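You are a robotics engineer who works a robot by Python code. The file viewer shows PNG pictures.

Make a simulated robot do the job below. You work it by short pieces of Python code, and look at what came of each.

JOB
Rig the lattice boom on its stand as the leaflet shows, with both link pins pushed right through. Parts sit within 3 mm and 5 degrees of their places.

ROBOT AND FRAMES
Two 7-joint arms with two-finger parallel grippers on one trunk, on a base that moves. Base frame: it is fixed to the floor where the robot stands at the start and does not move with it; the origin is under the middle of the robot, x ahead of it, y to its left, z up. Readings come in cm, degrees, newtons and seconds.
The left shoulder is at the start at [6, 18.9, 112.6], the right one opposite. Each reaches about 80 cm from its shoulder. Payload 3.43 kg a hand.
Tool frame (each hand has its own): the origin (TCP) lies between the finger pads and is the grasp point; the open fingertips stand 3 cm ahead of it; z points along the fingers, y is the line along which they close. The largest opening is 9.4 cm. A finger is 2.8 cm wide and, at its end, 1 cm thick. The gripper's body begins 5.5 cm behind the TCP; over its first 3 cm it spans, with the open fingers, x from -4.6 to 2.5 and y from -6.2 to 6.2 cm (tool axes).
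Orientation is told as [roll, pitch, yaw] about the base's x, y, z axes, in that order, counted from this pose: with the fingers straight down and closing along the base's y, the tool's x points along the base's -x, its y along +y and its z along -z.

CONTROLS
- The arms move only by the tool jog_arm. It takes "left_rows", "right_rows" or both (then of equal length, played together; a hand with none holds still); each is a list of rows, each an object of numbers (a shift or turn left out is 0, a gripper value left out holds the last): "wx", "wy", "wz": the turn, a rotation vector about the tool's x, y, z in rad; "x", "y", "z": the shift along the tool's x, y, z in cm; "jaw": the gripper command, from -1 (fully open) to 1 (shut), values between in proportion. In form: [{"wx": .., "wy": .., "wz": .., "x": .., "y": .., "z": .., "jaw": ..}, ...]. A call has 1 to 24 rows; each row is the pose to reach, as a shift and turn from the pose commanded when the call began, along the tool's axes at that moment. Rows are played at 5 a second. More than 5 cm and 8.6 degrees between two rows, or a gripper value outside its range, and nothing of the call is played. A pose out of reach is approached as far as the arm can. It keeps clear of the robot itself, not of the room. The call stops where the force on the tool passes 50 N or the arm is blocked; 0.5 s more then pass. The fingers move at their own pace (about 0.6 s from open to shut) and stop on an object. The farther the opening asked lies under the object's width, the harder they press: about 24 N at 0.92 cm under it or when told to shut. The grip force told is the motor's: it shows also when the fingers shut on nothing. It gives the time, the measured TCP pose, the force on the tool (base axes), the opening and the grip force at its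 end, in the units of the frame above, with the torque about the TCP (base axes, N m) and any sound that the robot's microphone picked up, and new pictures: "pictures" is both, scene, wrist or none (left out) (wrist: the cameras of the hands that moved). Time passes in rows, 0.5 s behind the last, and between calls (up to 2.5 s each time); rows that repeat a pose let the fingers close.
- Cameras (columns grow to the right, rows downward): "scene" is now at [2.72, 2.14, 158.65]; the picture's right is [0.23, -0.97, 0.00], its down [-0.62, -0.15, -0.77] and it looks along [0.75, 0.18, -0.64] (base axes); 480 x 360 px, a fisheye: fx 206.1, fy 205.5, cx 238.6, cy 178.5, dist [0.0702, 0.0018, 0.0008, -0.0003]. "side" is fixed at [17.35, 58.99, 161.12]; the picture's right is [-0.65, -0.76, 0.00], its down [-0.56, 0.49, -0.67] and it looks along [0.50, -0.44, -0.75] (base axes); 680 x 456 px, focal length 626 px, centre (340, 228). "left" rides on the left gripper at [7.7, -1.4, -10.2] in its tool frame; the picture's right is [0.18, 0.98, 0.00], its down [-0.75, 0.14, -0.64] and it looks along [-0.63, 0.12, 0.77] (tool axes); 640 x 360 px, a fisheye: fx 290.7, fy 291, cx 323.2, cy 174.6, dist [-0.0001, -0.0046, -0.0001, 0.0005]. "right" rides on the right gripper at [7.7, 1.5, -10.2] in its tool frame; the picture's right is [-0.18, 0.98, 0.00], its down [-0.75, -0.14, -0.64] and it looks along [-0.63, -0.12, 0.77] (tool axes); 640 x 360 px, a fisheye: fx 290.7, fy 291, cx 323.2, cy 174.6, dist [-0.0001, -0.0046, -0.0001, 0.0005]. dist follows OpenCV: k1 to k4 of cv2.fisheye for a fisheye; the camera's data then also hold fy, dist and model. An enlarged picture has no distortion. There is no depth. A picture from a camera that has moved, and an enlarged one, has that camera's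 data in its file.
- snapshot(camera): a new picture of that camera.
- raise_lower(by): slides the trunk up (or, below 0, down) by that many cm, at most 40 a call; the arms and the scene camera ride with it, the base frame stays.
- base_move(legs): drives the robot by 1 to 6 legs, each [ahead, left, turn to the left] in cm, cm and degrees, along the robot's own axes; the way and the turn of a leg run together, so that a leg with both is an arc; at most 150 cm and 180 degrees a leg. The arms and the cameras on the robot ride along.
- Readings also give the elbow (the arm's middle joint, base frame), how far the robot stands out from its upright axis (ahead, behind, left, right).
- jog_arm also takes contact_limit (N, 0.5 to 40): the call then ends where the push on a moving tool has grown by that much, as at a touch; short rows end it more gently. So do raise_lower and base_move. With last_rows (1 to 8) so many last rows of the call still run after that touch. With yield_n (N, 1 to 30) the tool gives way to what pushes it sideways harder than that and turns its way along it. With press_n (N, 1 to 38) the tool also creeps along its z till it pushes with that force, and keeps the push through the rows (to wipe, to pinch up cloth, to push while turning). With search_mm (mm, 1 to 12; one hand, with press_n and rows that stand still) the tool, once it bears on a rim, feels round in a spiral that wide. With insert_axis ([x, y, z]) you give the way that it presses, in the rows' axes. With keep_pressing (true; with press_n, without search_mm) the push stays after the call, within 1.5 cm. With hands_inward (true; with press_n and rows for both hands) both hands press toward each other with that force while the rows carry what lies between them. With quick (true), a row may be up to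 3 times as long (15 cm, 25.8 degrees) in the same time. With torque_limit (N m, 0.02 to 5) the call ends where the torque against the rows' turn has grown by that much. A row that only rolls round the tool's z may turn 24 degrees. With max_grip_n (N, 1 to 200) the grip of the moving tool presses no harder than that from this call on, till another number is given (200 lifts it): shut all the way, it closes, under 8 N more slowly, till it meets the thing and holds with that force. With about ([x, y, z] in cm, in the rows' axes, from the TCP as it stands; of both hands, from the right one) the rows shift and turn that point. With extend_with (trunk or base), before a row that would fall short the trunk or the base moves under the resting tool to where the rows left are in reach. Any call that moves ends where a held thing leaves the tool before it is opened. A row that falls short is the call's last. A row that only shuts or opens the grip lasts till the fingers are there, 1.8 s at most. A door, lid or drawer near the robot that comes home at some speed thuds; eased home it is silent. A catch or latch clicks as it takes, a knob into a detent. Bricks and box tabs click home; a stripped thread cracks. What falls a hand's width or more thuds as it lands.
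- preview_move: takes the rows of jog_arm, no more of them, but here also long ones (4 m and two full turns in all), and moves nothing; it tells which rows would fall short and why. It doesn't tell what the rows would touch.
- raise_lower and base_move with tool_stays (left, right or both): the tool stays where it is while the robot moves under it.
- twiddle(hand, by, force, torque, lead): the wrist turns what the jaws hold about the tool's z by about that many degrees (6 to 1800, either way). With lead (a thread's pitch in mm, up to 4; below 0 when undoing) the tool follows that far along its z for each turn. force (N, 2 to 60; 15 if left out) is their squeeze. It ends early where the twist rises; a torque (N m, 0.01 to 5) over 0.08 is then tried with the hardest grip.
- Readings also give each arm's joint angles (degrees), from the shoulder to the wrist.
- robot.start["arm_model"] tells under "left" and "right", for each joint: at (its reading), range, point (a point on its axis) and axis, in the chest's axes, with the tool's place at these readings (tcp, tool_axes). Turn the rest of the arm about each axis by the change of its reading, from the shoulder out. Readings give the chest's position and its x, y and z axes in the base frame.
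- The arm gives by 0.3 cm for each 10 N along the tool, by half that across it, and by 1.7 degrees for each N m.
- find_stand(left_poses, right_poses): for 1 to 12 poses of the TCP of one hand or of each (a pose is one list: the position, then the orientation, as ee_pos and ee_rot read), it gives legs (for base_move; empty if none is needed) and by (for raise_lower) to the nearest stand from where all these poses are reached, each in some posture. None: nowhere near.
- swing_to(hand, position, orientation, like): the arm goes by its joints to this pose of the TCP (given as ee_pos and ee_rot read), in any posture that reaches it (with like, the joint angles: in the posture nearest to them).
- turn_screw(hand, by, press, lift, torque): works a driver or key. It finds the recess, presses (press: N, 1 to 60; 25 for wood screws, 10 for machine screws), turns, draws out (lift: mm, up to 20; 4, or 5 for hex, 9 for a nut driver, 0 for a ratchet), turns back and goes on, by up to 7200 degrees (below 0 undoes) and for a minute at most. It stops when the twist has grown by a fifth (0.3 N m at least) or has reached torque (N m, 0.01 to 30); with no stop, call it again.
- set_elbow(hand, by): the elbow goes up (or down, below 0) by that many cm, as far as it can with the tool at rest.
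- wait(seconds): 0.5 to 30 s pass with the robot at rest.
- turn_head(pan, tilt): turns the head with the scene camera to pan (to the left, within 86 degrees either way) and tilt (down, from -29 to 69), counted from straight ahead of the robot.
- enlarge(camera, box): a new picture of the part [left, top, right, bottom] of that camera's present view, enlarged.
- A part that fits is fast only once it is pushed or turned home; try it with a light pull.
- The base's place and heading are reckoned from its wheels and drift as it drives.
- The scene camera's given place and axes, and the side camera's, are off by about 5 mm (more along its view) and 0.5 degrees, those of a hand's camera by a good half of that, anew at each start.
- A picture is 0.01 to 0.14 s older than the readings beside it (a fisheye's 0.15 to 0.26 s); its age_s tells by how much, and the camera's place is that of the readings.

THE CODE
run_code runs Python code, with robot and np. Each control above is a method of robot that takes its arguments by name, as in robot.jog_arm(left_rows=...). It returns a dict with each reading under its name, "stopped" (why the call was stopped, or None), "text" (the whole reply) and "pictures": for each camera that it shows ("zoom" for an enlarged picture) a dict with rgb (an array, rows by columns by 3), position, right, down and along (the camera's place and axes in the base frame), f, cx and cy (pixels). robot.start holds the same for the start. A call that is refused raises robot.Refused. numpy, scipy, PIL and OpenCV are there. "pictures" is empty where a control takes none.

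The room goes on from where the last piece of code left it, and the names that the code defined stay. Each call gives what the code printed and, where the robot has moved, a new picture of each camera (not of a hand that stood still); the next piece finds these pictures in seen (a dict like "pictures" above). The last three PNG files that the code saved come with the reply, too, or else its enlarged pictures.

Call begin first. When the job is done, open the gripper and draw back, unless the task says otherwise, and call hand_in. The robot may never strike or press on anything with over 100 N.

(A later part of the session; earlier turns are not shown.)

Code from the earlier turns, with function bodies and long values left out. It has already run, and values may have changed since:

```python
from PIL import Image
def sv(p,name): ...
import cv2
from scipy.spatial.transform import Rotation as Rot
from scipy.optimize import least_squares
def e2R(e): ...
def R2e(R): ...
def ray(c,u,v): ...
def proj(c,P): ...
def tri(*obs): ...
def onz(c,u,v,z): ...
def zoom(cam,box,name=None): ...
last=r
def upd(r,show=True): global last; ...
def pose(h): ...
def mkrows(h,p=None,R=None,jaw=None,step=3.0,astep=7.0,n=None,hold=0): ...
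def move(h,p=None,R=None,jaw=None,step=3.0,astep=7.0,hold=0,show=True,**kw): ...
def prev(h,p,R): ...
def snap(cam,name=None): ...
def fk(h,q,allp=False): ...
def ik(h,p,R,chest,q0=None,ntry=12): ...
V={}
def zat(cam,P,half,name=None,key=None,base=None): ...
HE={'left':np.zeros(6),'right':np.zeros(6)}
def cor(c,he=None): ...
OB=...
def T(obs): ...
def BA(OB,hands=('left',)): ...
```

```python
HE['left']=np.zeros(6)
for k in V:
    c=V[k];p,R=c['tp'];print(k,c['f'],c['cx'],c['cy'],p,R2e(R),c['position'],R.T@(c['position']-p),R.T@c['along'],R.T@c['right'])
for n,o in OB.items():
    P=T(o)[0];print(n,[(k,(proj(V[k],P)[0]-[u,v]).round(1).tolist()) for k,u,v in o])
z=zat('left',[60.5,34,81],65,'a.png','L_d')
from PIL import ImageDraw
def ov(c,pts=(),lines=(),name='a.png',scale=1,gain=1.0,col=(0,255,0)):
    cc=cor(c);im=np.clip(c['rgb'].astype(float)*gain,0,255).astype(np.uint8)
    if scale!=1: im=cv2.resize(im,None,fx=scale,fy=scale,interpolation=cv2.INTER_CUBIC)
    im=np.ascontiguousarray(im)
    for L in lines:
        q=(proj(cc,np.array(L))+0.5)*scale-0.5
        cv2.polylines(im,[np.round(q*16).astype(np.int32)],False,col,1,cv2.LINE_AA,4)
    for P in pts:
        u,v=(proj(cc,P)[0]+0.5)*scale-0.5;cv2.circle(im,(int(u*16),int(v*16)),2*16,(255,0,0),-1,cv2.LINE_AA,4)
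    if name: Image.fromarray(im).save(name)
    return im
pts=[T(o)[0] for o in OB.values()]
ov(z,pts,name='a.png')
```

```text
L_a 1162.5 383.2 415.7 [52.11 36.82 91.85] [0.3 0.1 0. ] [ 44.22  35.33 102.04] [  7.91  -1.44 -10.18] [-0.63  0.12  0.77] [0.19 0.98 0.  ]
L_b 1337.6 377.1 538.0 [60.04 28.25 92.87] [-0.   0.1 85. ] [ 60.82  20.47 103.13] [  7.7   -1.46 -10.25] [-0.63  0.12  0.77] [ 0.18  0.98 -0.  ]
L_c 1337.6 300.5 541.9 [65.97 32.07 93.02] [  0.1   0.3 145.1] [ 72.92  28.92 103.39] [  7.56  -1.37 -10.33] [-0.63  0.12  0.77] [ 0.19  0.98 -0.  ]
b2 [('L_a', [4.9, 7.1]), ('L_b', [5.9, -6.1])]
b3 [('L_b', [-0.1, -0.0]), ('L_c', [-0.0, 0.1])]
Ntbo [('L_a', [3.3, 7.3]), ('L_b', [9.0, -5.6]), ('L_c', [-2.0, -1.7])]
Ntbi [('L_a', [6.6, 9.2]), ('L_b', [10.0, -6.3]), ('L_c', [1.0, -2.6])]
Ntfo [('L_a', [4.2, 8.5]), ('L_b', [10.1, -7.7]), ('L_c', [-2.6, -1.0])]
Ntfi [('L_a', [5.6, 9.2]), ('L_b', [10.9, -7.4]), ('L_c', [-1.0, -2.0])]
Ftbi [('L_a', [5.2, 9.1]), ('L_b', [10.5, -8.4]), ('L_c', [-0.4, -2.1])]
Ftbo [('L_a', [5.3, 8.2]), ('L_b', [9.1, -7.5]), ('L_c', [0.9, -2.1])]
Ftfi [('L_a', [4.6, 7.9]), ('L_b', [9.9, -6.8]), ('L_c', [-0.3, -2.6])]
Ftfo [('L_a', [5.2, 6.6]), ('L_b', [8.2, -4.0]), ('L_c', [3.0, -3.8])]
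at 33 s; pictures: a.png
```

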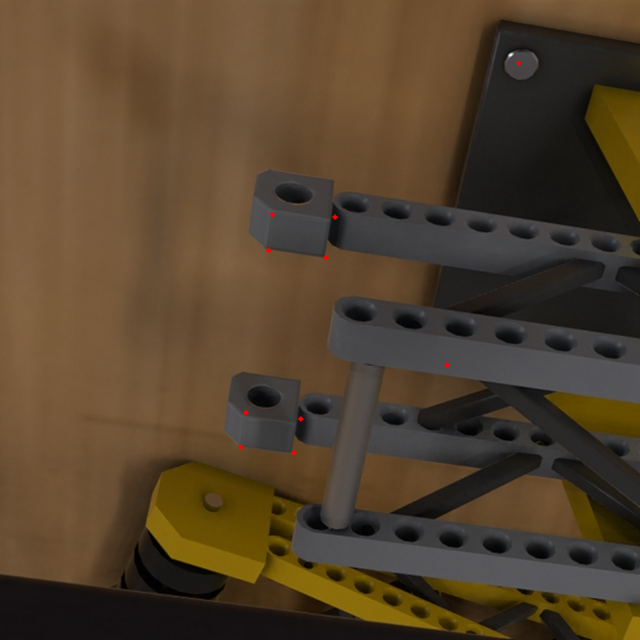

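```python
def rest(t=1.5,show=False): return upd(robot.wait(seconds=t),show)
def zat(cam,P,half,name=None,key=None,wait=True):
    if wait: rest()
    c=snap(cam); u,v=proj(c,P)[0]; H,W=c['rgb'].shape[:2]
    box=[int(round(max(0,u-half))),int(round(max(0,v-half))),int(round(min(W,u+half))),int(round(min(H,v+half)))]
    z=zoom(cam,box,name)
    if cam in('left','right'): z['hand']=cam; z['tp']=pose(cam)
    if key: V[key]=z
    return z
for k,p,e,nm in [('L_e',[52,33,92],[0,0,-20],'a.png'),('L_b',[60,28,92],[0,0,85],'b.png'),('L_c',[67,33,92],[0,0,155],'c.png')]:
    move('left',p,e,show=False); c=zat('left',[60,34,82],55,nm,k); p,R=c['tp'];print(k,p,R2e(R),R.T@(c['position']-p),last['chest position'],last['chest axes'])
    print({n:proj(c,T(o)[0])[0].round().tolist() for n,o in OB.items()} if k=='L_e' else '')
```

```text
L_e [52.06 32.92 91.97] [ -0.1   0.3 -20.2] [  7.79  -1.58 -10.15] [22.6, 20.26, 112.8] [[1.0, 0.0024, -0.001], [-0.0024, 1.0, 0.0001], [0.001, -0.0001, 1.0]]
{'b2': [452.0, -63.0], 'b3': [480.0, 310.0], 'Ntbo': [276.0, 187.0], 'Ntbi': [280.0, 235.0], 'Ntfo': [204.0, 206.0], 'Ntfi': [214.0, 246.0], 'Ftbi': [312.0, 424.0], 'Ftbo': [317.0, 464.0], 'Ftfi': [248.0, 434.0], 'Ftfo': [255.0, 474.0]}
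L_b [59.85 27.97 91.94] [-0.2 -0.3 85.2] [  7.71  -1.51 -10.3 ] [22.63, 20.24, 112.8] [[1.0, 0.0024, -0.0013], [-0.0024, 1.0, 0.0003], [0.0013, -0.0003, 1.0]]

L_c [67.09 32.96 92.06] [  0.1  -0.1 154.9] [  7.67  -1.48 -10.17] [22.66, 20.26, 112.8] [[1.0, 0.0024, -0.0015], [-0.0024, 1.0, 0.0001], [0.0015, -0.0001, 1.0]]
at 45 s; pictures: scene, left, side, a.png, b.png, c.png
```

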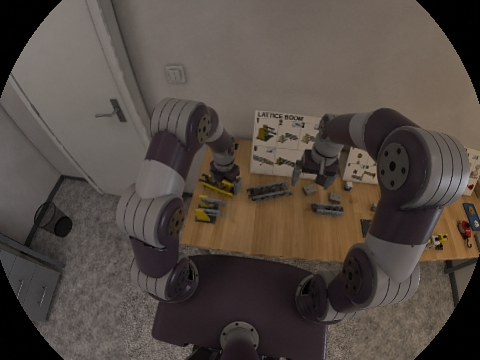

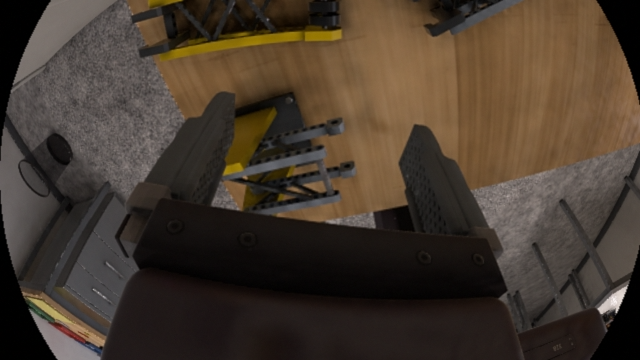

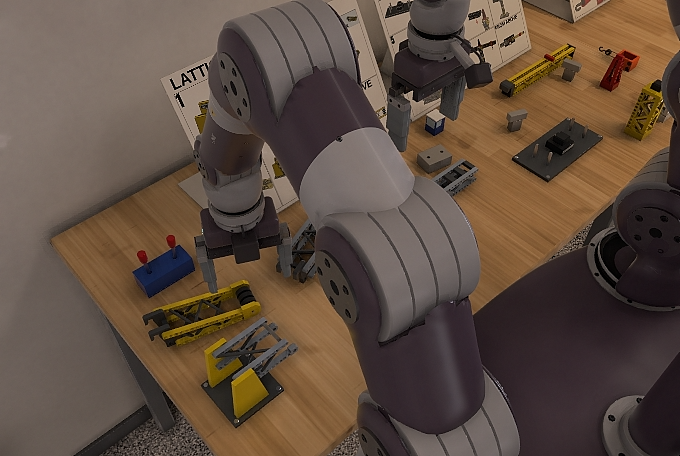

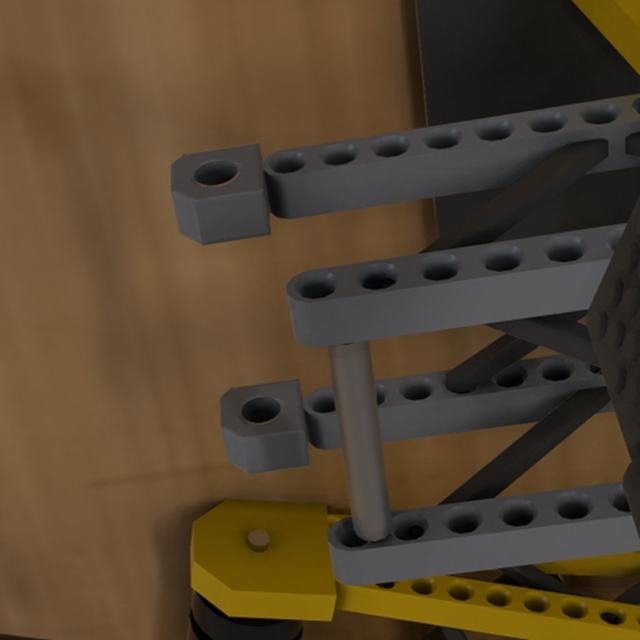

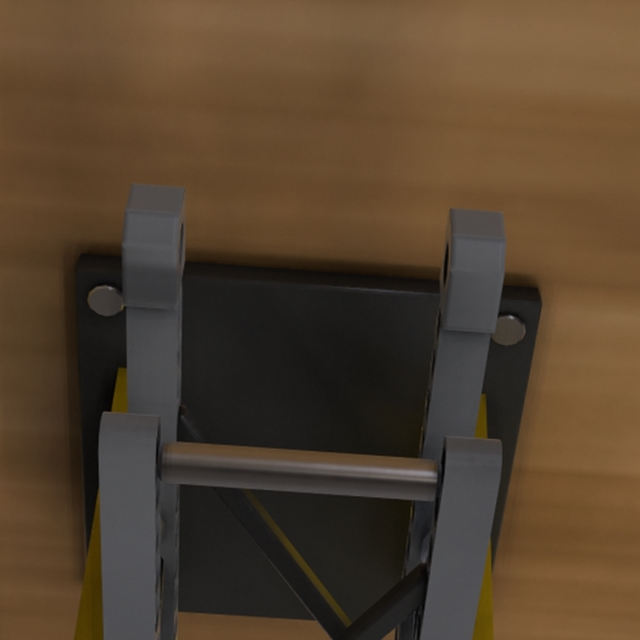

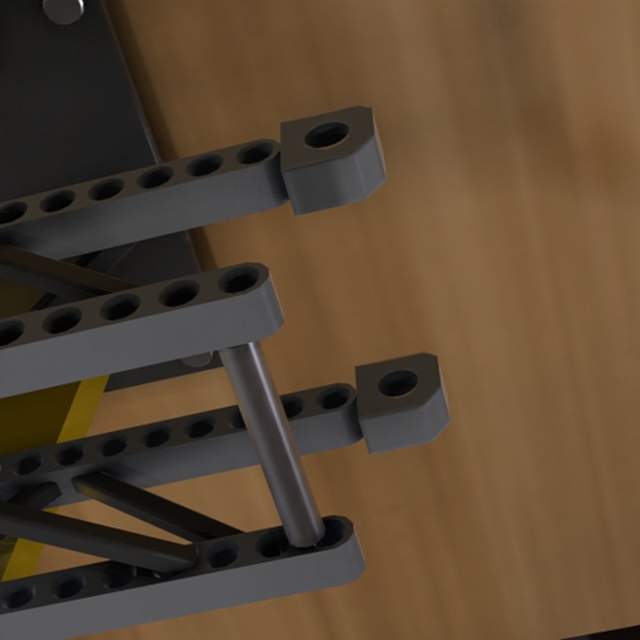

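```python
OB={
'b2':[('L_d',520,65),('L_b',509,330)],'b3':[('L_b',106,300),('L_c',63,9)],
'Ntbo':[('L_d',331,213),('L_e',265,192),('L_b',495,334),('L_c',370,452)],
'Ntbi':[('L_d',323,255),('L_e',270,236),('L_b',441,330),('L_c',358,416)],
'Ntfo':[('L_d',267,209),('L_e',194,200),('L_b',501,275),('L_c',432,442)],
'Ntfi':[('L_d',264,248),('L_e',202,244),('L_b',448,271),('L_c',420,406)],
'Ftbi':[('L_d',296,414),('L_e',305,428),('L_b',177,309),('L_c',295,214)],
'Ftbo':[('L_d',291,451),('L_e',309,465),('L_b',124,306),('L_c',282,172)],
'Ftfi':[('L_d',240,409),('L_e',241,435),('L_b',178,246),('L_c',365,201)],
'Ftfo':[('L_d',238,446),('L_e',247,472),('L_b',123,243),('L_c',352,157)],
'Nho':[('L_d',294,193),('L_e',216,172)],'Fhi':[('L_d',264,398),('L_e',261,409)]}
HE['left']=np.zeros(6)
def rep(OB):
    for n,o in OB.items():
        P=T(o)[0];print(n,P,[(k,(proj(cor(V[k]),P)[0]-[u,v]).round(1).tolist()) for k,u,v in o])
rep(OB);BA(OB);rep(OB)
```

```text
b2 [56.37 37.13 76.9 ] [('L_d', [0.5, 0.6]), ('L_b', [0.5, -0.7])]
b3 [63.88 37.18 77.1 ] [('L_b', [1.4, 2.4]), ('L_c', [1.6, -2.6])]
Ntbo [57.37 33.66 82.07] [('L_d', [-0.9, 5.8]), ('L_e', [6.9, -1.6]), ('L_b', [6.5, -5.0]), ('L_c', [1.5, -1.1])]
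Ntbi [58.19 33.66 82.09] [('L_d', [-0.1, 3.4]), ('L_e', [8.2, 1.2]), ('L_b', [6.3, -4.9]), ('L_c', [3.2, -1.5])]
Ntfo [57.4  32.61 82.11] [('L_d', [2.0, 3.0]), ('L_e', [6.9, 3.9]), ('L_b', [9.6, -4.4]), ('L_c', [3.1, -3.4])]
Ntfi [58.19 32.63 82.11] [('L_d', [0.9, 2.1]), ('L_e', [8.3, 3.5]), ('L_b', [8.5, -3.6]), ('L_c', [4.4, -3.4])]
Ftbi [62.1  33.73 82.01] [('L_d', [1.5, 6.6]), ('L_e', [5.1, -0.8]), ('L_b', [7.9, -5.8]), ('L_c', [3.6, -2.7])]
Ftbo [62.9  33.73 82.12] [('L_d', [0.4, 2.8]), ('L_e', [6.1, 1.7]), ('L_b', [6.4, -3.9]), ('L_c', [4.0, -2.8])]
Ftfi [62.1  32.66 82.04] [('L_d', [2.8, 4.7]), ('L_e', [4.8, 1.3]), ('L_b', [9.0, -3.7]), ('L_c', [5.7, -4.5])]
Ftfo [62.91 32.68 82.13] [('L_d', [0.7, 1.1]), ('L_e', [6.2, 3.0]), ('L_b', [7.1, -1.6]), ('L_c', [5.9, -4.5])]
Nho [56.37 32.96 83.  ] [('L_d', [-0.0, -1.7]), ('L_e', [0.6, 1.9])]
Fhi [61.25 33.01 82.43] [('L_d', [0.0, -1.7]), ('L_e', [0.5, 1.9])]
left [ 0.26 -0.09 -0.46] [-0.46 -0.41  0.05] sd [0.18 0.29 0.39] [0.42 0.39 0.24]
rms px 2.2528154773459144
b2 [56.31 37.19 77.04] [('L_d', [-0.3, -0.4]), ('L_b', [-0.3, 0.3])]
b3 [63.9  37.16 77.25] [('L_b', [0.5, 0.9]), ('L_c', [0.6, -0.9])]
Ntbo [57.3  33.68 82.21] [('L_d', [-3.2, 4.9]), ('L_e', [0.2, -3.8]), ('L_b', [3.4, -2.2]), ('L_c', [-4.1, 0.1])]
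Ntbi [58.13 33.67 82.24] [('L_d', [-2.4, 2.5]), ('L_e', [1.7, -1.0]), ('L_b', [3.1, -2.2]), ('L_c', [-2.6, -0.1])]
Ntfo [57.33 32.61 82.25] [('L_d', [-0.5, 2.1]), ('L_e', [0.0, 1.7]), ('L_b', [6.1, -1.4]), ('L_c', [-2.7, -2.3])]
Ntfi [58.14 32.63 82.26] [('L_d', [-1.4, 1.2]), ('L_e', [1.6, 1.3]), ('L_b', [4.9, -0.7]), ('L_c', [-1.5, -2.1])]
Ftbi [62.11 33.73 82.17] [('L_d', [-0.4, 5.3]), ('L_e', [-0.6, -2.8]), ('L_b', [4.2, -3.5]), ('L_c', [-3.0, -0.3])]
Ftbo [62.91 33.72 82.28] [('L_d', [-1.5, 1.5]), ('L_e', [0.4, -0.3]), ('L_b', [2.5, -1.6]), ('L_c', [-2.8, -0.2])]
Ftfi [62.11 32.65 82.19] [('L_d', [0.8, 3.4]), ('L_e', [-1.0, -0.7]), ('L_b', [4.7, -1.1]), ('L_c', [-0.9, -2.2])]
Ftfo [62.93 32.66 82.28] [('L_d', [-1.2, -0.2]), ('L_e', [0.5, 1.0]), ('L_b', [2.7, 1.0]), ('L_c', [-1.0, -2.0])]
Nho [56.68 33.03 82.56] [('L_d', [0.0, -0.3]), ('L_e', [0.1, 0.3])]
Fhi [61.79 33.05 82.01] [('L_d', [0.0, -0.8]), ('L_e', [0.2, 0.9])]
at 45 s; pictures: none, as the robot has not moved
```

```python
move('left',[60,40,100],[0,0,70],show=False); move('left',[56,50,100],[0,0,0],show=False)
move('right',[66,14,92],[0,0,15])
zat('right',[74,15,79],115,'a.png','R_a'); zat('right',[72,20,79],50,'b.png','R_a2',wait=False);
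```

```text
l [56.03 50.13 99.95] [-0.2  0.   0.2] F [-0.2  0.9  0.3] T [0.01 0.03 0.02] op 9.4 g 0.1 q [ 21.6   2.7  25.9 117.2   0.2  34.1 -21.8]
r [66.   14.   92.13] [-0.3 -0.1 14.8] F [ 0.5 -0.1 -0.5] T [-0.01 -0.03 -0.01] op 9.39 g 0.0 q [-18.6  28.1  23.6  96.7  -0.7  31.4   4.4]
["right joints allow a turn about the tool's z of: [160.0, -170.0]"]
at 55 s; pictures: scene, right, left, side, a.png, b.png
```

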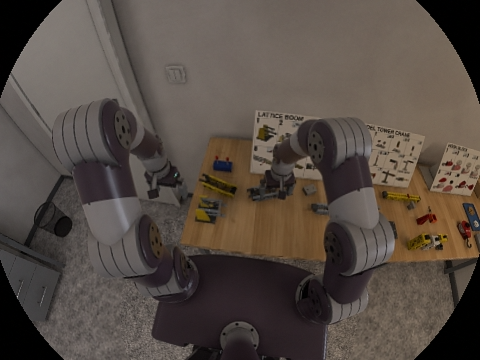

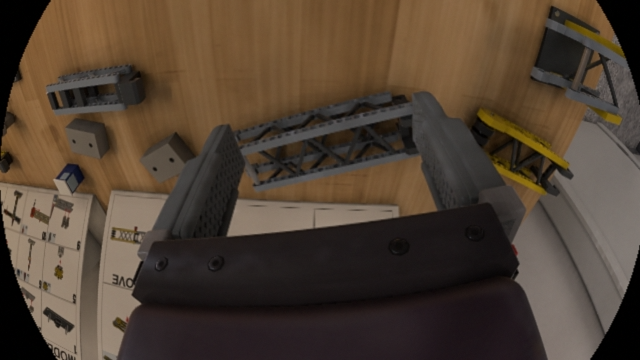

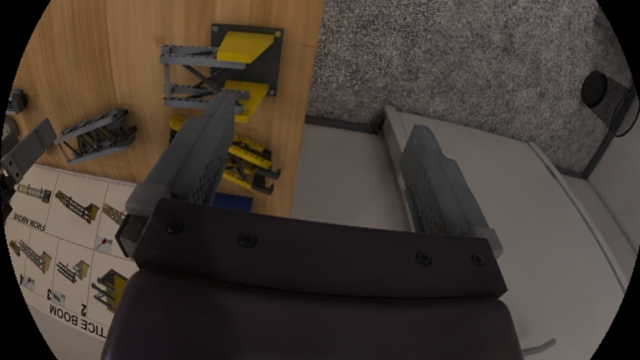

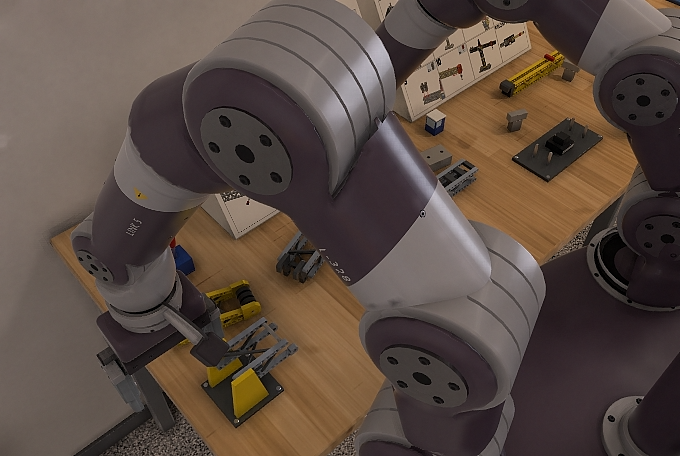

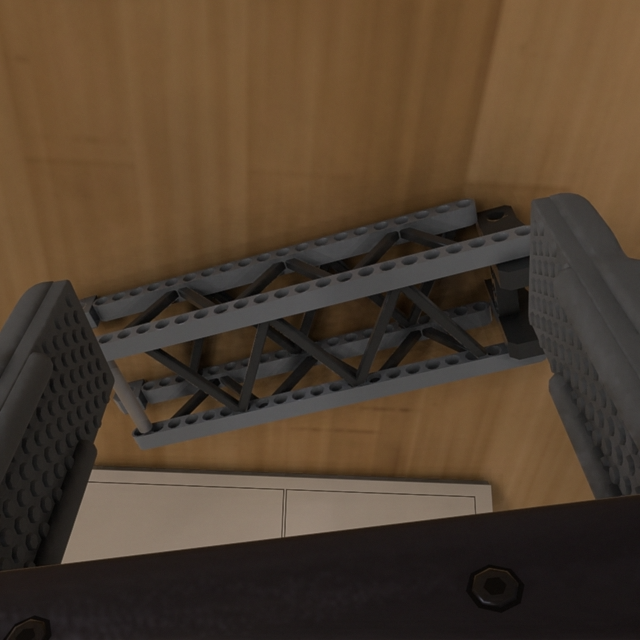

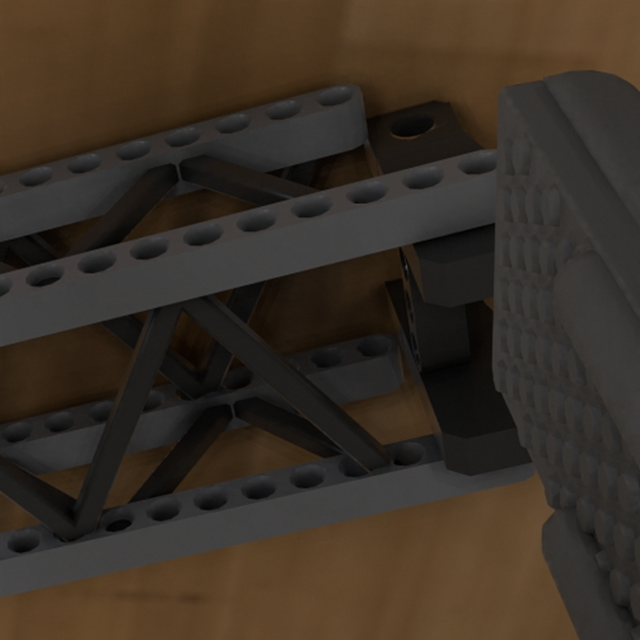

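```python
def brt(c,name,g=0.65,flip=False):
    im=(255*(c['rgb']/255.)**g).astype(np.uint8)
    Image.fromarray(im[::-1,::-1] if flip else im).save(name)
move('right',[62,17,90],[0,-35,15],show=False);move('right',[62,17,83.5],[0,-35,15])
brt(zat('right',[71,20,79],45,None,'R_b'),'a.png')
move('right',[64,20,93],[0,0,0],show=False);move('right',[70,26,92],[0,0,-75])
brt(zat('right',[72,19,79],65,None,'R_c'),'b.png')
```

```text
l [56.08 50.04 99.92] [-0.2  0.   0.2] F [ 0.3 -0.3 -0.9] T [-0.02  0.04 -0.02] op 9.4 g 0.0 q [ 21.6   5.3  21.4 119.9   0.2  33.4 -21.7]
r [61.87 17.14 83.47] [ -0.4 -34.9  15. ] F [-0.6  0.4 -0.6] T [0.   0.02 0.01] op 9.39 g 0.0 q [ -30.3   -5.    93.7   75.2 -152.6   20.   166.8]
["right joints allow a turn about the tool's z of: [0.0, -350.0]"]
l [56.12 50.08 99.91] [-0.2  0.   0.2] F [-1.2  0.9 -0.4] T [-0.01  0.01  0.03] op 9.4 g 0.0 q [ 21.6   5.1  21.4 120.    0.2  33.4 -21.8]
r [70.17 26.1  91.85] [ -0.2   0.1 -75.2] F [-0.2 -0.1 -0.7] T [ 0.02 -0.01  0.  ] op 9.39 g 0.1 q [-30.6  60.3 -17.1  93.5   0.2  43.4 105.8]
["right joints allow a turn about the tool's z of: [60.0, -270.0]"]
at 64 s; pictures: scene, right, side, a.png, b.png
```

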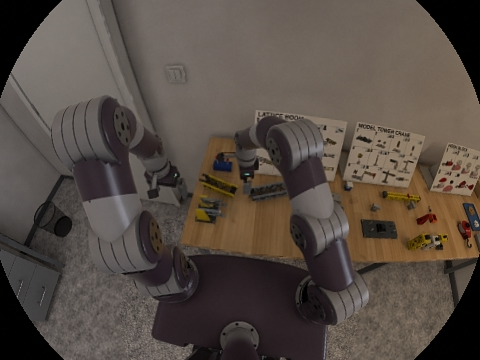

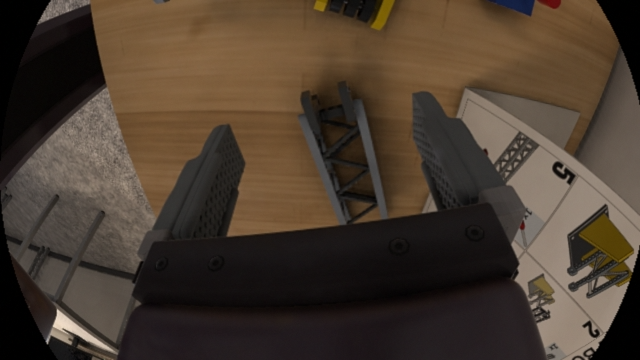

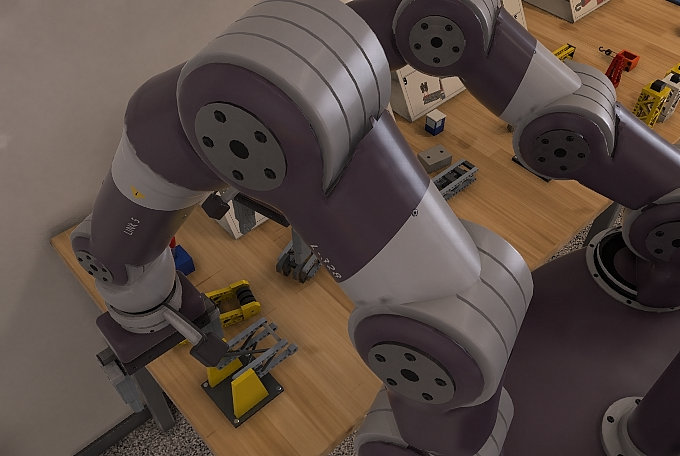

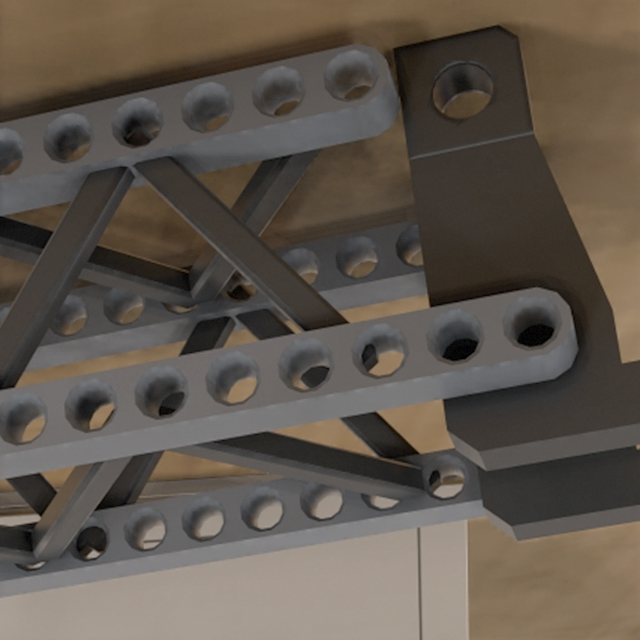

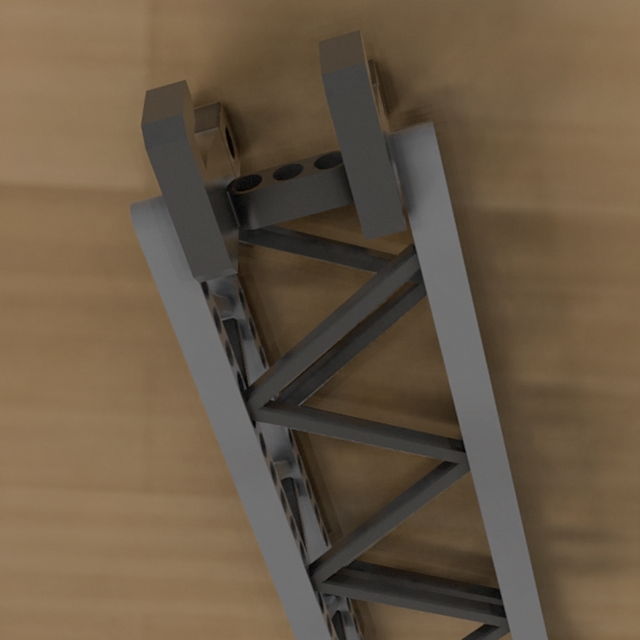

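```python
move('right',[64,21,93],[0,0,0],show=False);move('right',[63,20,90],[0,-30,15],show=False);move('right',[62.5,19.5,83.5],[0,-30,15])
brt(zat('right',[70.5,21.5,79],55,None,'R_d'),'a.png')
move('right',[66,6,84],[0,-30,15])
brt(zat('right',[75,7,79],55,None,'R_e'),'b.png')
```

```text
l [56.11 50.06 99.9 ] [-0.3  0.   0.2] F [ 0.  -0.3 -0.5] T [-0.02  0.01  0.  ] op 9.4 g 0.1 q [ 21.6  10.1  11.3 125.5   0.2  33.1 -21.7]
r [62.44 19.36 83.54] [ -0.2 -30.1  15.3] F [-1.  -0.8 -0.2] T [0.   0.01 0.03] op 9.39 g 0.0 q [ -32.4   -5.7   94.2   68.  -121.4   10.2  136.9]
["right joints allow a turn about the tool's z of: [40.0, -350.0]"]
l [56.11 50.03 99.92] [-0.2  0.   0.2] F [-1.4 -0.7 -0.6] T [-0.03  0.03  0.01] op 9.4 g 0.0 q [ 21.6  10.2  11.4 125.5   0.3  32.9 -21.8]
r [64.19 12.15 83.72] [ -0.5 -29.9  14.9] F [ 1.1 -0.6 -0.1] T [0.02 0.   0.02] op 9.39 g 0.1 q [ -17.8   -9.6   96.8   70.1 -164.3    7.4  167.1]
['right hand out of reach, approached as far as the arm can: row 3 (row 3: joint 3, 5 at its end (1 is at the shoulder); short by 0.9 cm and 1.0 degrees)', "right joints allow a turn about the tool's z of: [10.0, -330.0]"]
at 74 s; pictures: scene, right, side, a.png, b.png
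```

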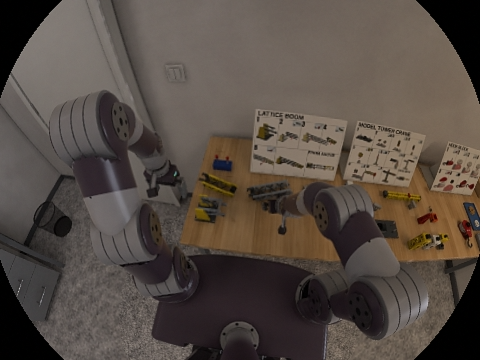

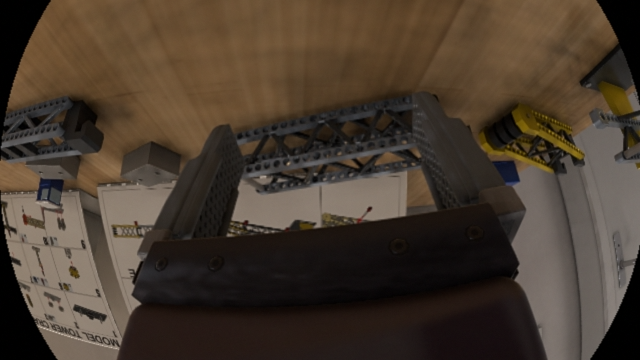

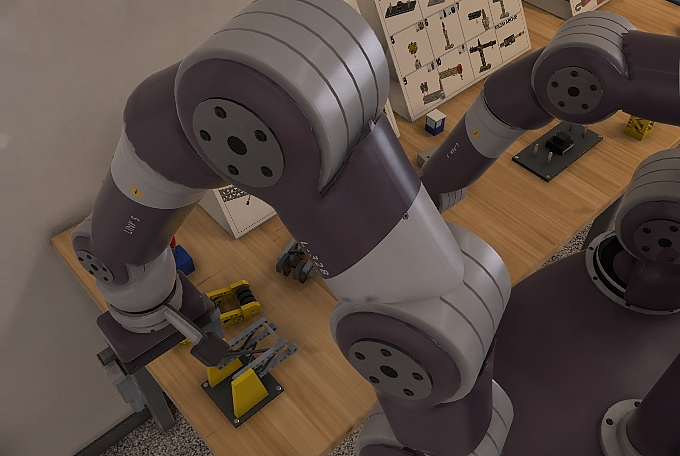

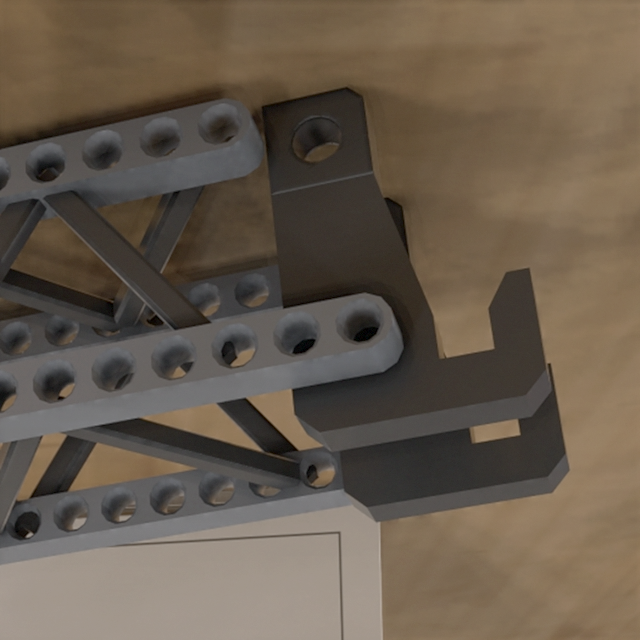

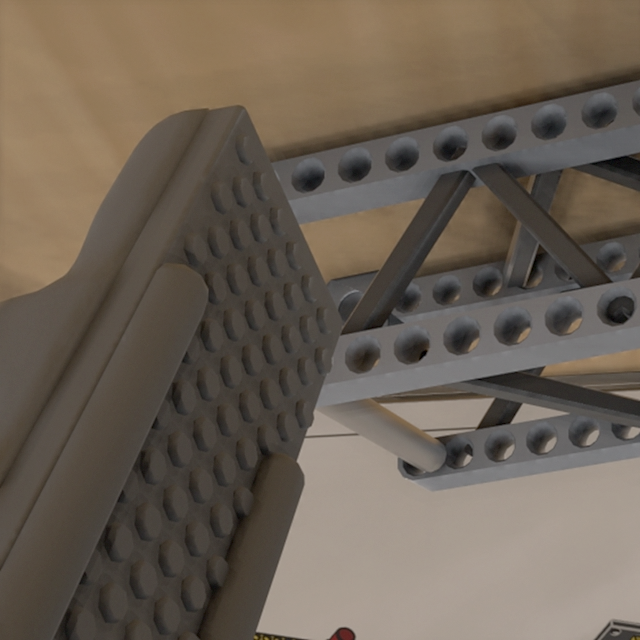

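```python
OM={'hole':[('R_b',463,90),('R_d',317,139),('R_a2',412,128)],
'lo1':[('R_b',350,72),('R_d',219,123),('R_a2',335,97)],
'lo3':[('R_b',208,106),('R_d',104,150),('R_a2',232,124)],
'up2':[('R_b',455,335),('R_d',297,333),('R_a2',478,163)],
'up6':[('R_b',161,391),('R_d',55,381),('R_a2',257,219)],
'Nro':[('R_d',329,432),('R_b',478,452),('R_a2',443,263),('R_c',192,277)],
'Nri':[('R_d',332,450),('R_b',484,470),('R_a2',446,307),('R_c',234,268)],
'Nfo':[('R_d',526,398),('R_c',142,123)],'Nfi':[('R_d',532,417),('R_c',183,115)],
'Fri':[('R_d',371,506),('R_b',513,526),('R_a2',465,438),('R_c',364,237)],
'Fro':[('R_d',376,520),('R_b',516,540),('R_a2',467,475),('R_c',406,230)],
'Ffi':[('R_d',548,478),('R_c',324,73)],'Ffo':[('R_d',552,491),('R_c',366,65)]}
rep(OM); BA(OM,('right',)); rep(OM)
```

```text
hole [69.25 21.61 76.85] [('R_b', [-4.4, -5.2]), ('R_d', [3.9, 5.2]), ('R_a2', [-0.2, -1.0])]
lo1 [68.84 20.26 76.82] [('R_b', [-4.0, -3.9]), ('R_d', [5.1, 4.5]), ('R_a2', [-1.5, -1.1])]
lo3 [69.4  18.74 76.85] [('R_b', [-4.9, -4.7]), ('R_d', [3.9, 4.8]), ('R_a2', [0.2, -0.9])]
up2 [68.14 21.05 80.3 ] [('R_b', [20.6, 0.9]), ('R_d', [21.8, 7.9]), ('R_a2', [-35.3, -4.9])]
up6 [69.16 18.13 80.34] [('R_b', [20.6, 1.2]), ('R_d', [21.3, 7.1]), ('R_a2', [-33.6, -7.9])]
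Nro [69.43 21.27 81.02] [('R_d', [-1.7, 4.0]), ('R_b', [-1.4, -7.8]), ('R_a2', [2.4, 3.6]), ('R_c', [-1.9, 0.2])]
Nri [70.16 21.49 80.99] [('R_d', [3.0, 3.9]), ('R_b', [-4.2, -7.9]), ('R_a2', [0.5, 4.1]), ('R_c', [-2.5, 0.5])]
Nfo [68.58 23.86 80.86] [('R_d', [14.9, -9.4]), ('R_c', [5.0, 12.4])]
Nfi [69.24 24.09 80.86] [('R_d', [12.2, -7.8]), ('R_c', [4.2, 10.6])]
Fri [72.37 22.38 81.04] [('R_d', [1.0, 4.6]), ('R_b', [-5.3, -5.8]), ('R_a2', [0.9, 3.8]), ('R_c', [-3.2, -2.3])]
Fro [73.07 22.59 81.02] [('R_d', [1.6, 5.0]), ('R_b', [-6.0, -5.2]), ('R_a2', [-0.1, 4.0]), ('R_c', [-3.8, -3.6])]
Ffi [71.51 24.98 80.87] [('R_d', [12.5, -8.0]), ('R_c', [4.4, 12.5])]
Ffo [72.16 25.19 80.86] [('R_d', [10.1, -6.5]), ('R_c', [3.6, 10.4])]
right [-0.17  0.69 -0.14] [ 0.13  0.57 -2.17] sd [0.2  0.19 0.21] [0.37 0.49 0.38]
rms px 8.229330065147531
hole [69.33 21.42 77.39] [('R_b', [-4.7, -1.2]), ('R_d', [2.1, 1.1]), ('R_a2', [1.5, -0.3])]
lo1 [68.97 20.06 77.4 ] [('R_b', [-4.3, 0.1]), ('R_d', [3.3, 0.3]), ('R_a2', [0.3, -0.4])]
lo3 [69.57 18.56 77.47] [('R_b', [-4.5, -0.7]), ('R_d', [2.3, 0.8]), ('R_a2', [1.3, -0.2])]
up2 [68.23 20.92 80.86] [('R_b', [17.1, 5.1]), ('R_d', [18.0, 3.8]), ('R_a2', [-29.6, -4.7])]
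up6 [69.32 18.03 81.  ] [('R_b', [18.6, 5.2]), ('R_d', [17.9, 3.4]), ('R_a2', [-29.5, -7.4])]
Nro [69.38 21.11 81.7 ] [('R_d', [-9.8, 4.8]), ('R_b', [-8.3, 2.4]), ('R_a2', [6.0, -0.1]), ('R_c', [-2.2, -8.9])]
Nri [70.09 21.34 81.67] [('R_d', [-4.5, 4.6]), ('R_b', [-10.3, 1.7]), ('R_a2', [3.6, 0.7]), ('R_c', [-2.7, -8.2])]
Nfo [68.39 23.6  81.56] [('R_d', [5.4, -3.2]), ('R_c', [1.7, 4.5])]
Nfi [69.04 23.85 81.56] [('R_d', [3.4, -2.0]), ('R_c', [1.0, 2.9])]
Fri [72.25 22.28 81.69] [('R_d', [-5.1, 4.7]), ('R_b', [-9.4, 2.2]), ('R_a2', [2.8, 0.9]), ('R_c', [-3.2, -10.1])]
Fro [72.94 22.51 81.67] [('R_d', [-4.0, 4.9]), ('R_b', [-9.5, 2.4]), ('R_a2', [1.4, 1.3]), ('R_c', [-3.7, -11.0])]
Ffi [71.27 24.79 81.54] [('R_d', [5.6, -3.3]), ('R_c', [1.8, 5.5])]
Ffo [71.91 25.02 81.51] [('R_d', [3.7, -2.2]), ('R_c', [1.2, 3.7])]
at 74 s; pictures: none, as the robot has not moved
```

```python
HE['right']=np.zeros(6)
OM={'hole':[('R_b',463,90),('R_d',317,139),('R_a2',412,128)],
'lo1':[('R_b',350,72),('R_d',219,123),('R_a2',335,97)],
'lo3':[('R_b',208,106),('R_d',104,150),('R_a2',232,124)],
'up3':[('R_b',380,349),('R_d',234,345),('R_a2',478,163)],
'up7':[('R_b',90,405),('R_a2',257,219)],
'Nro':[('R_d',329,432),('R_b',478,452),('R_a2',443,263)],
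'Nri':[('R_d',332,450),('R_b',484,470),('R_a2',446,307)],
'Fri':[('R_d',371,506),('R_b',513,526),('R_a2',465,438)],
'Fro':[('R_d',376,520),('R_b',516,540),('R_a2',467,475)],
'Ntip':[('R_d',528,269),('R_c',146,91)],'Nfc':[('R_d',545,373),('R_c',142,123)],
'Nrc':[('R_d',295,412),('R_b',449,432),('R_a2',419,258),('R_c',192,277)]}
BA(OM,('right',)); rep(OM)
brt(V['R_c'],'a.png')
im=Image.open('a.png').crop((100,10,460,310)).resize((1080,900),Image.BICUBIC);im.save('a.png')
```

```text
right [-0.26  0.28 -0.23] [ 0.05  0.67 -2.1 ] sd [0.22 0.19 0.24] [0.33 0.52 0.38]
rms px 16.343129229073348
hole [69.04 21.37 77.11] [('R_b', [-3.3, -0.8]), ('R_d', [2.7, 1.1]), ('R_a2', [0.1, -0.4])]
lo1 [68.68 20.01 77.12] [('R_b', [-3.3, 0.4]), ('R_d', [3.6, 0.2]), ('R_a2', [-0.7, -0.6])]
lo3 [69.29 18.51 77.19] [('R_b', [-4.1, -0.5]), ('R_d', [2.3, 0.7]), ('R_a2', [0.9, -0.3])]
up3 [67.74 20.26 80.88] [('R_b', [43.2, 14.5]), ('R_d', [36.3, 8.4]), ('R_a2', [-65.5, -13.2])]
up7 [68.9  17.68 80.97] [('R_b', [63.9, 12.6]), ('R_a2', [-47.1, -10.0])]
Nro [69.16 21.13 81.32] [('R_d', [-4.8, 0.6]), ('R_b', [-2.7, -2.4]), ('R_a2', [6.5, 0.8])]
Nri [69.85 21.35 81.3 ] [('R_d', [-0.1, 1.1]), ('R_b', [-5.1, -2.0]), ('R_a2', [4.1, 0.1])]
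Fri [72.04 22.31 81.31] [('R_d', [-0.3, 1.0]), ('R_b', [-4.0, -1.8]), ('R_a2', [3.6, 0.2])]
Fro [72.72 22.54 81.29] [('R_d', [0.8, 1.2]), ('R_b', [-4.0, -1.7]), ('R_a2', [2.5, -0.0])]
Ntip [68.22 23.74 79.48] [('R_d', [-0.3, 0.2]), ('R_c', [-0.1, -0.2])]
Nfc [68.26 23.79 80.91] [('R_d', [-0.0, 0.0]), ('R_c', [-0.0, -0.0])]
Nrc [69.35 20.86 80.97] [('R_d', [4.2, 0.9]), ('R_b', [-5.4, -6.9]), ('R_a2', [3.5, 3.0]), ('R_c', [-0.8, 3.2])]
at 74 s; pictures: a.png
```

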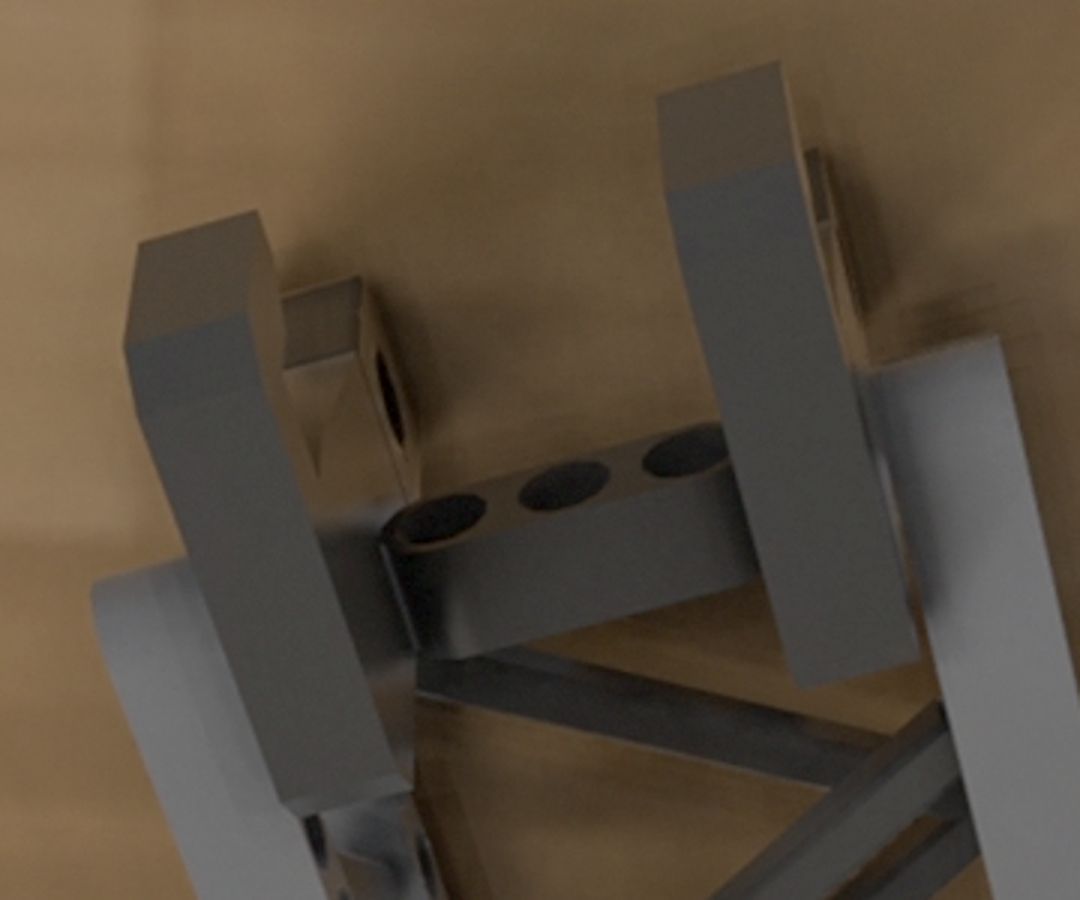

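```python
HE['right']=np.zeros(6)
OM.pop('up3');OM.pop('up7')
OM['up1']=[('R_b',532,321),('R_d',361,318),('R_a2',478,163)]
OM['up5']=[('R_b',232,376),('R_d',114,370),('R_a2',257,219)]
rep(OM);BA(OM,('right',)); rep(OM)
for k in ['R_a2','R_b','R_d','R_c']:
    c=V[k];p,R=c['tp'];print(k,p,R2e(R),R.T@(c['position']-p),R.T@c['along']*100,R.T@c['right']*100)
```

```text
hole [69.25 21.61 76.85] [('R_b', [-4.4, -5.2]), ('R_d', [3.9, 5.2]), ('R_a2', [-0.2, -1.0])]
lo1 [68.84 20.26 76.82] [('R_b', [-4.0, -3.9]), ('R_d', [5.1, 4.5]), ('R_a2', [-1.5, -1.1])]
lo3 [69.4  18.74 76.85] [('R_b', [-4.9, -4.7]), ('R_d', [3.9, 4.8]), ('R_a2', [0.2, -0.9])]
Nro [69.35 21.25 81.07] [('R_d', [-2.2, 4.9]), ('R_b', [-1.2, -6.2]), ('R_a2', [3.0, -0.1])]
Nri [70.05 21.46 81.05] [('R_d', [2.3, 5.3]), ('R_b', [-4.1, -5.7]), ('R_a2', [1.1, -0.7])]
Fri [72.26 22.36 81.07] [('R_d', [1.3, 4.7]), ('R_b', [-4.1, -5.3]), ('R_a2', [2.2, -0.5])]
Fro [72.96 22.57 81.06] [('R_d', [2.2, 4.7]), ('R_b', [-4.5, -5.1]), ('R_a2', [1.5, -0.6])]
Ntip [68.46 23.92 79.24] [('R_d', [0.4, -0.3]), ('R_c', [0.1, 0.3])]
Nfc [68.49 23.95 80.67] [('R_d', [2.4, -1.5]), ('R_c', [0.8, 2.0])]
Nrc [69.49 20.99 80.72] [('R_d', [7.2, 4.7]), ('R_b', [-3.2, -11.0]), ('R_a2', [1.2, 0.1]), ('R_c', [1.0, 5.1])]
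up1 [68.28 21.67 80.03] [('R_b', [-5.0, -6.9]), ('R_d', [3.3, 6.6]), ('R_a2', [0.8, -1.0])]
up5 [69.37 18.68 80.07] [('R_b', [-3.7, -3.4]), ('R_d', [4.4, 3.7]), ('R_a2', [-1.1, -1.0])]
right [-0.31  0.37 -0.31] [ 0.19  0.79 -1.92] sd [0.23 0.22 0.25] [0.39 0.54 0.37]
rms px 3.0034184247030926
hole [69.03 21.4  77.14] [('R_b', [-2.7, -0.6]), ('R_d', [4.1, 1.3]), ('R_a2', [-1.6, -0.7])]
lo1 [68.66 20.04 77.14] [('R_b', [-2.6, 0.7]), ('R_d', [5.0, 0.5]), ('R_a2', [-2.4, -0.9])]
lo3 [69.27 18.53 77.21] [('R_b', [-3.3, -0.3]), ('R_d', [3.7, 0.9]), ('R_a2', [-0.7, -0.6])]
Nro [69.17 21.14 81.36] [('R_d', [-3.3, 0.8]), ('R_b', [-2.0, -2.2]), ('R_a2', [4.7, 0.5])]
Nri [69.86 21.37 81.34] [('R_d', [1.3, 1.4]), ('R_b', [-4.6, -1.8]), ('R_a2', [2.4, -0.2])]
Fri [72.05 22.33 81.34] [('R_d', [0.8, 1.2]), ('R_b', [-3.7, -1.7]), ('R_a2', [2.3, -0.1])]
Fro [72.74 22.57 81.33] [('R_d', [1.9, 1.4]), ('R_b', [-3.7, -1.6]), ('R_a2', [1.2, -0.3])]
Ntip [68.24 23.76 79.51] [('R_d', [-0.3, 0.2]), ('R_c', [-0.1, -0.2])]
Nfc [68.28 23.81 80.94] [('R_d', [0.2, -0.1]), ('R_c', [0.1, 0.1])]
Nrc [69.36 20.88 81.  ] [('R_d', [5.6, 1.1]), ('R_b', [-4.9, -6.7]), ('R_a2', [1.6, 3.1]), ('R_c', [-1.1, 3.1])]
up1 [68.09 21.51 80.31] [('R_b', [-5.6, -2.5]), ('R_d', [2.4, 2.3]), ('R_a2', [2.0, -0.5])]
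up5 [69.26 18.54 80.43] [('R_b', [-4.1, 0.7]), ('R_d', [3.1, -0.2]), ('R_a2', [0.3, -0.4])]
R_a2 [65.79 14.   92.25] [-0.4 -0.4 14.9] [  7.63   1.4  -10.13] [-62.98 -11.65  76.8 ] [-18.47  98.28  -0.23]
R_b [61.85 17.12 83.47] [ -0.4 -34.9  15. ] [  7.58   1.55 -10.33] [-63.18 -11.62  76.64] [-18.35  98.3   -0.23]
R_d [62.42 19.33 83.56] [ -0.2 -30.1  15.3] [  7.77   1.4  -10.31] [-63.05 -11.68  76.74] [-18.38  98.3   -0.15]
R_c [70.13 26.12 91.84] [ -0.1   0.1 -75.2] [  7.77   1.47 -10.12] [-63.16 -11.69  76.64] [-18.07  98.35   0.1 ]
at 74 s; pictures: none, as the robot has not moved
```

```python
def cor(c,he=None,dv=None):
    if 'hand' not in c: return c
    he=HE[c['hand']] if he is None else he
    he=he+(c.get('dv',0) if dv is None else dv)
    A=np.stack([c['right'],c['down'],c['along']],1).astype(float)
    U,_,Vt=np.linalg.svd(A);A=U@Vt
    B=A@Rot.from_rotvec(he[3:]).as_matrix()
    d=dict(c);d['position']=np.array(c['position'])+A@he[:3];d['right'],d['down'],d['along']=B.T;d.pop('hand');return d
def BA(OB,hands=('left','right'),sp=0.06,sr=0.0015):
    names=list(OB);P0=np.concatenate([T(OB[n])[0] for n in names]);nh=6*len(hands)
    ks=sorted({k for n in names for k,_,_ in OB[n]});nv=6*len(ks)
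    def f(x):
        he={h:x[6*i:6*i+6] for i,h in enumerate(hands)};res=[]
        cs={k:cor(V[k],he.get(V[k].get('hand')),x[nh+6*j:nh+6*j+6]) for j,k in enumerate(ks)}
        for i,n in enumerate(names):
            for k,u,v in OB[n]:
                res+=list((proj(cs[k],x[nh+nv+3*i:nh+nv+3*i+3])[0]-[u,v])/1.5)
        for h in hands: res+=list(he[h][:3]/0.2)+list(he[h][3:]/0.004)
        for j in range(len(ks)): res+=list(x[nh+6*j:nh+6*j+3]/sp)+list(x[nh+6*j+3:nh+6*j+6]/sr)
        return np.array(res)
    s=least_squares(f,np.r_[np.zeros(nh+nv),P0],loss='soft_l1',f_scale=2,x_scale='jac')
    cov=np.linalg.inv(s.jac.T@s.jac)
    for i,h in enumerate(hands):
        HE[h]=s.x[6*i:6*i+6];sd=np.sqrt(np.diag(cov))[6*i:6*i+6];print(h,HE[h][:3],np.degrees(HE[h][3:]),'sd',sd[:3],np.degrees(sd[3:]))
    for j,k in enumerate(ks):
        V[k]['dv']=s.x[nh+6*j:nh+6*j+6]; print(k,V[k]['dv'][:3],np.degrees(V[k]['dv'][3:]))
    print('rms',np.sqrt(np.mean(s.fun**2)))
move('right',[63,15,93],[0,0,0],show=False)
move('right',[60,27,93],[0,0,88])
zat('right',[60,34,82],55,'a.png','R_s1')
move('right',[53,31,93],[0,0,15])
zat('right',[60,34,82],55,'b.png','R_s2');
```

```text
l [56.12 50.09 99.9 ] [-0.3  0.   0.2] F [-0.3 -0.3 -0.5] T [ 0.04  0.   -0.02] op 9.4 g 0.0 q [ 21.6   9.   13.4 124.4   0.2  33.2 -21.7]
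r [60.03 26.98 93.02] [ 0.   0.  88.2] F [ 0.4  0.3 -0.9] T [ 0.   -0.02  0.02] op 9.39 g 0.1 q [-39.   46.5 -13.8 114.9   0.   32.3 -49. ]
["right joints allow a turn about the tool's z of: [220.0, -120.0]"]
l [56.1  50.09 99.91] [-0.3  0.   0.2] F [0.9 0.9 0.2] T [ 0.02 -0.01 -0.02] op 9.4 g 0.1 q [ 21.6   9.   13.3 124.3   0.2  33.2 -21.6]
r [53.04 31.05 93.05] [-0.4  0.  14.7] F [ 0.  -0.7  0.3] T [ 0.    0.02 -0.02] op 9.39 g 0.2 q [-50.4  42.6 -10.2 118.3  -0.6  29.4  36.4]
["right joints allow a turn about the tool's z of: [130.0, -210.0]"]
at 84 s; pictures: scene, right, side, a.png, b.png
```

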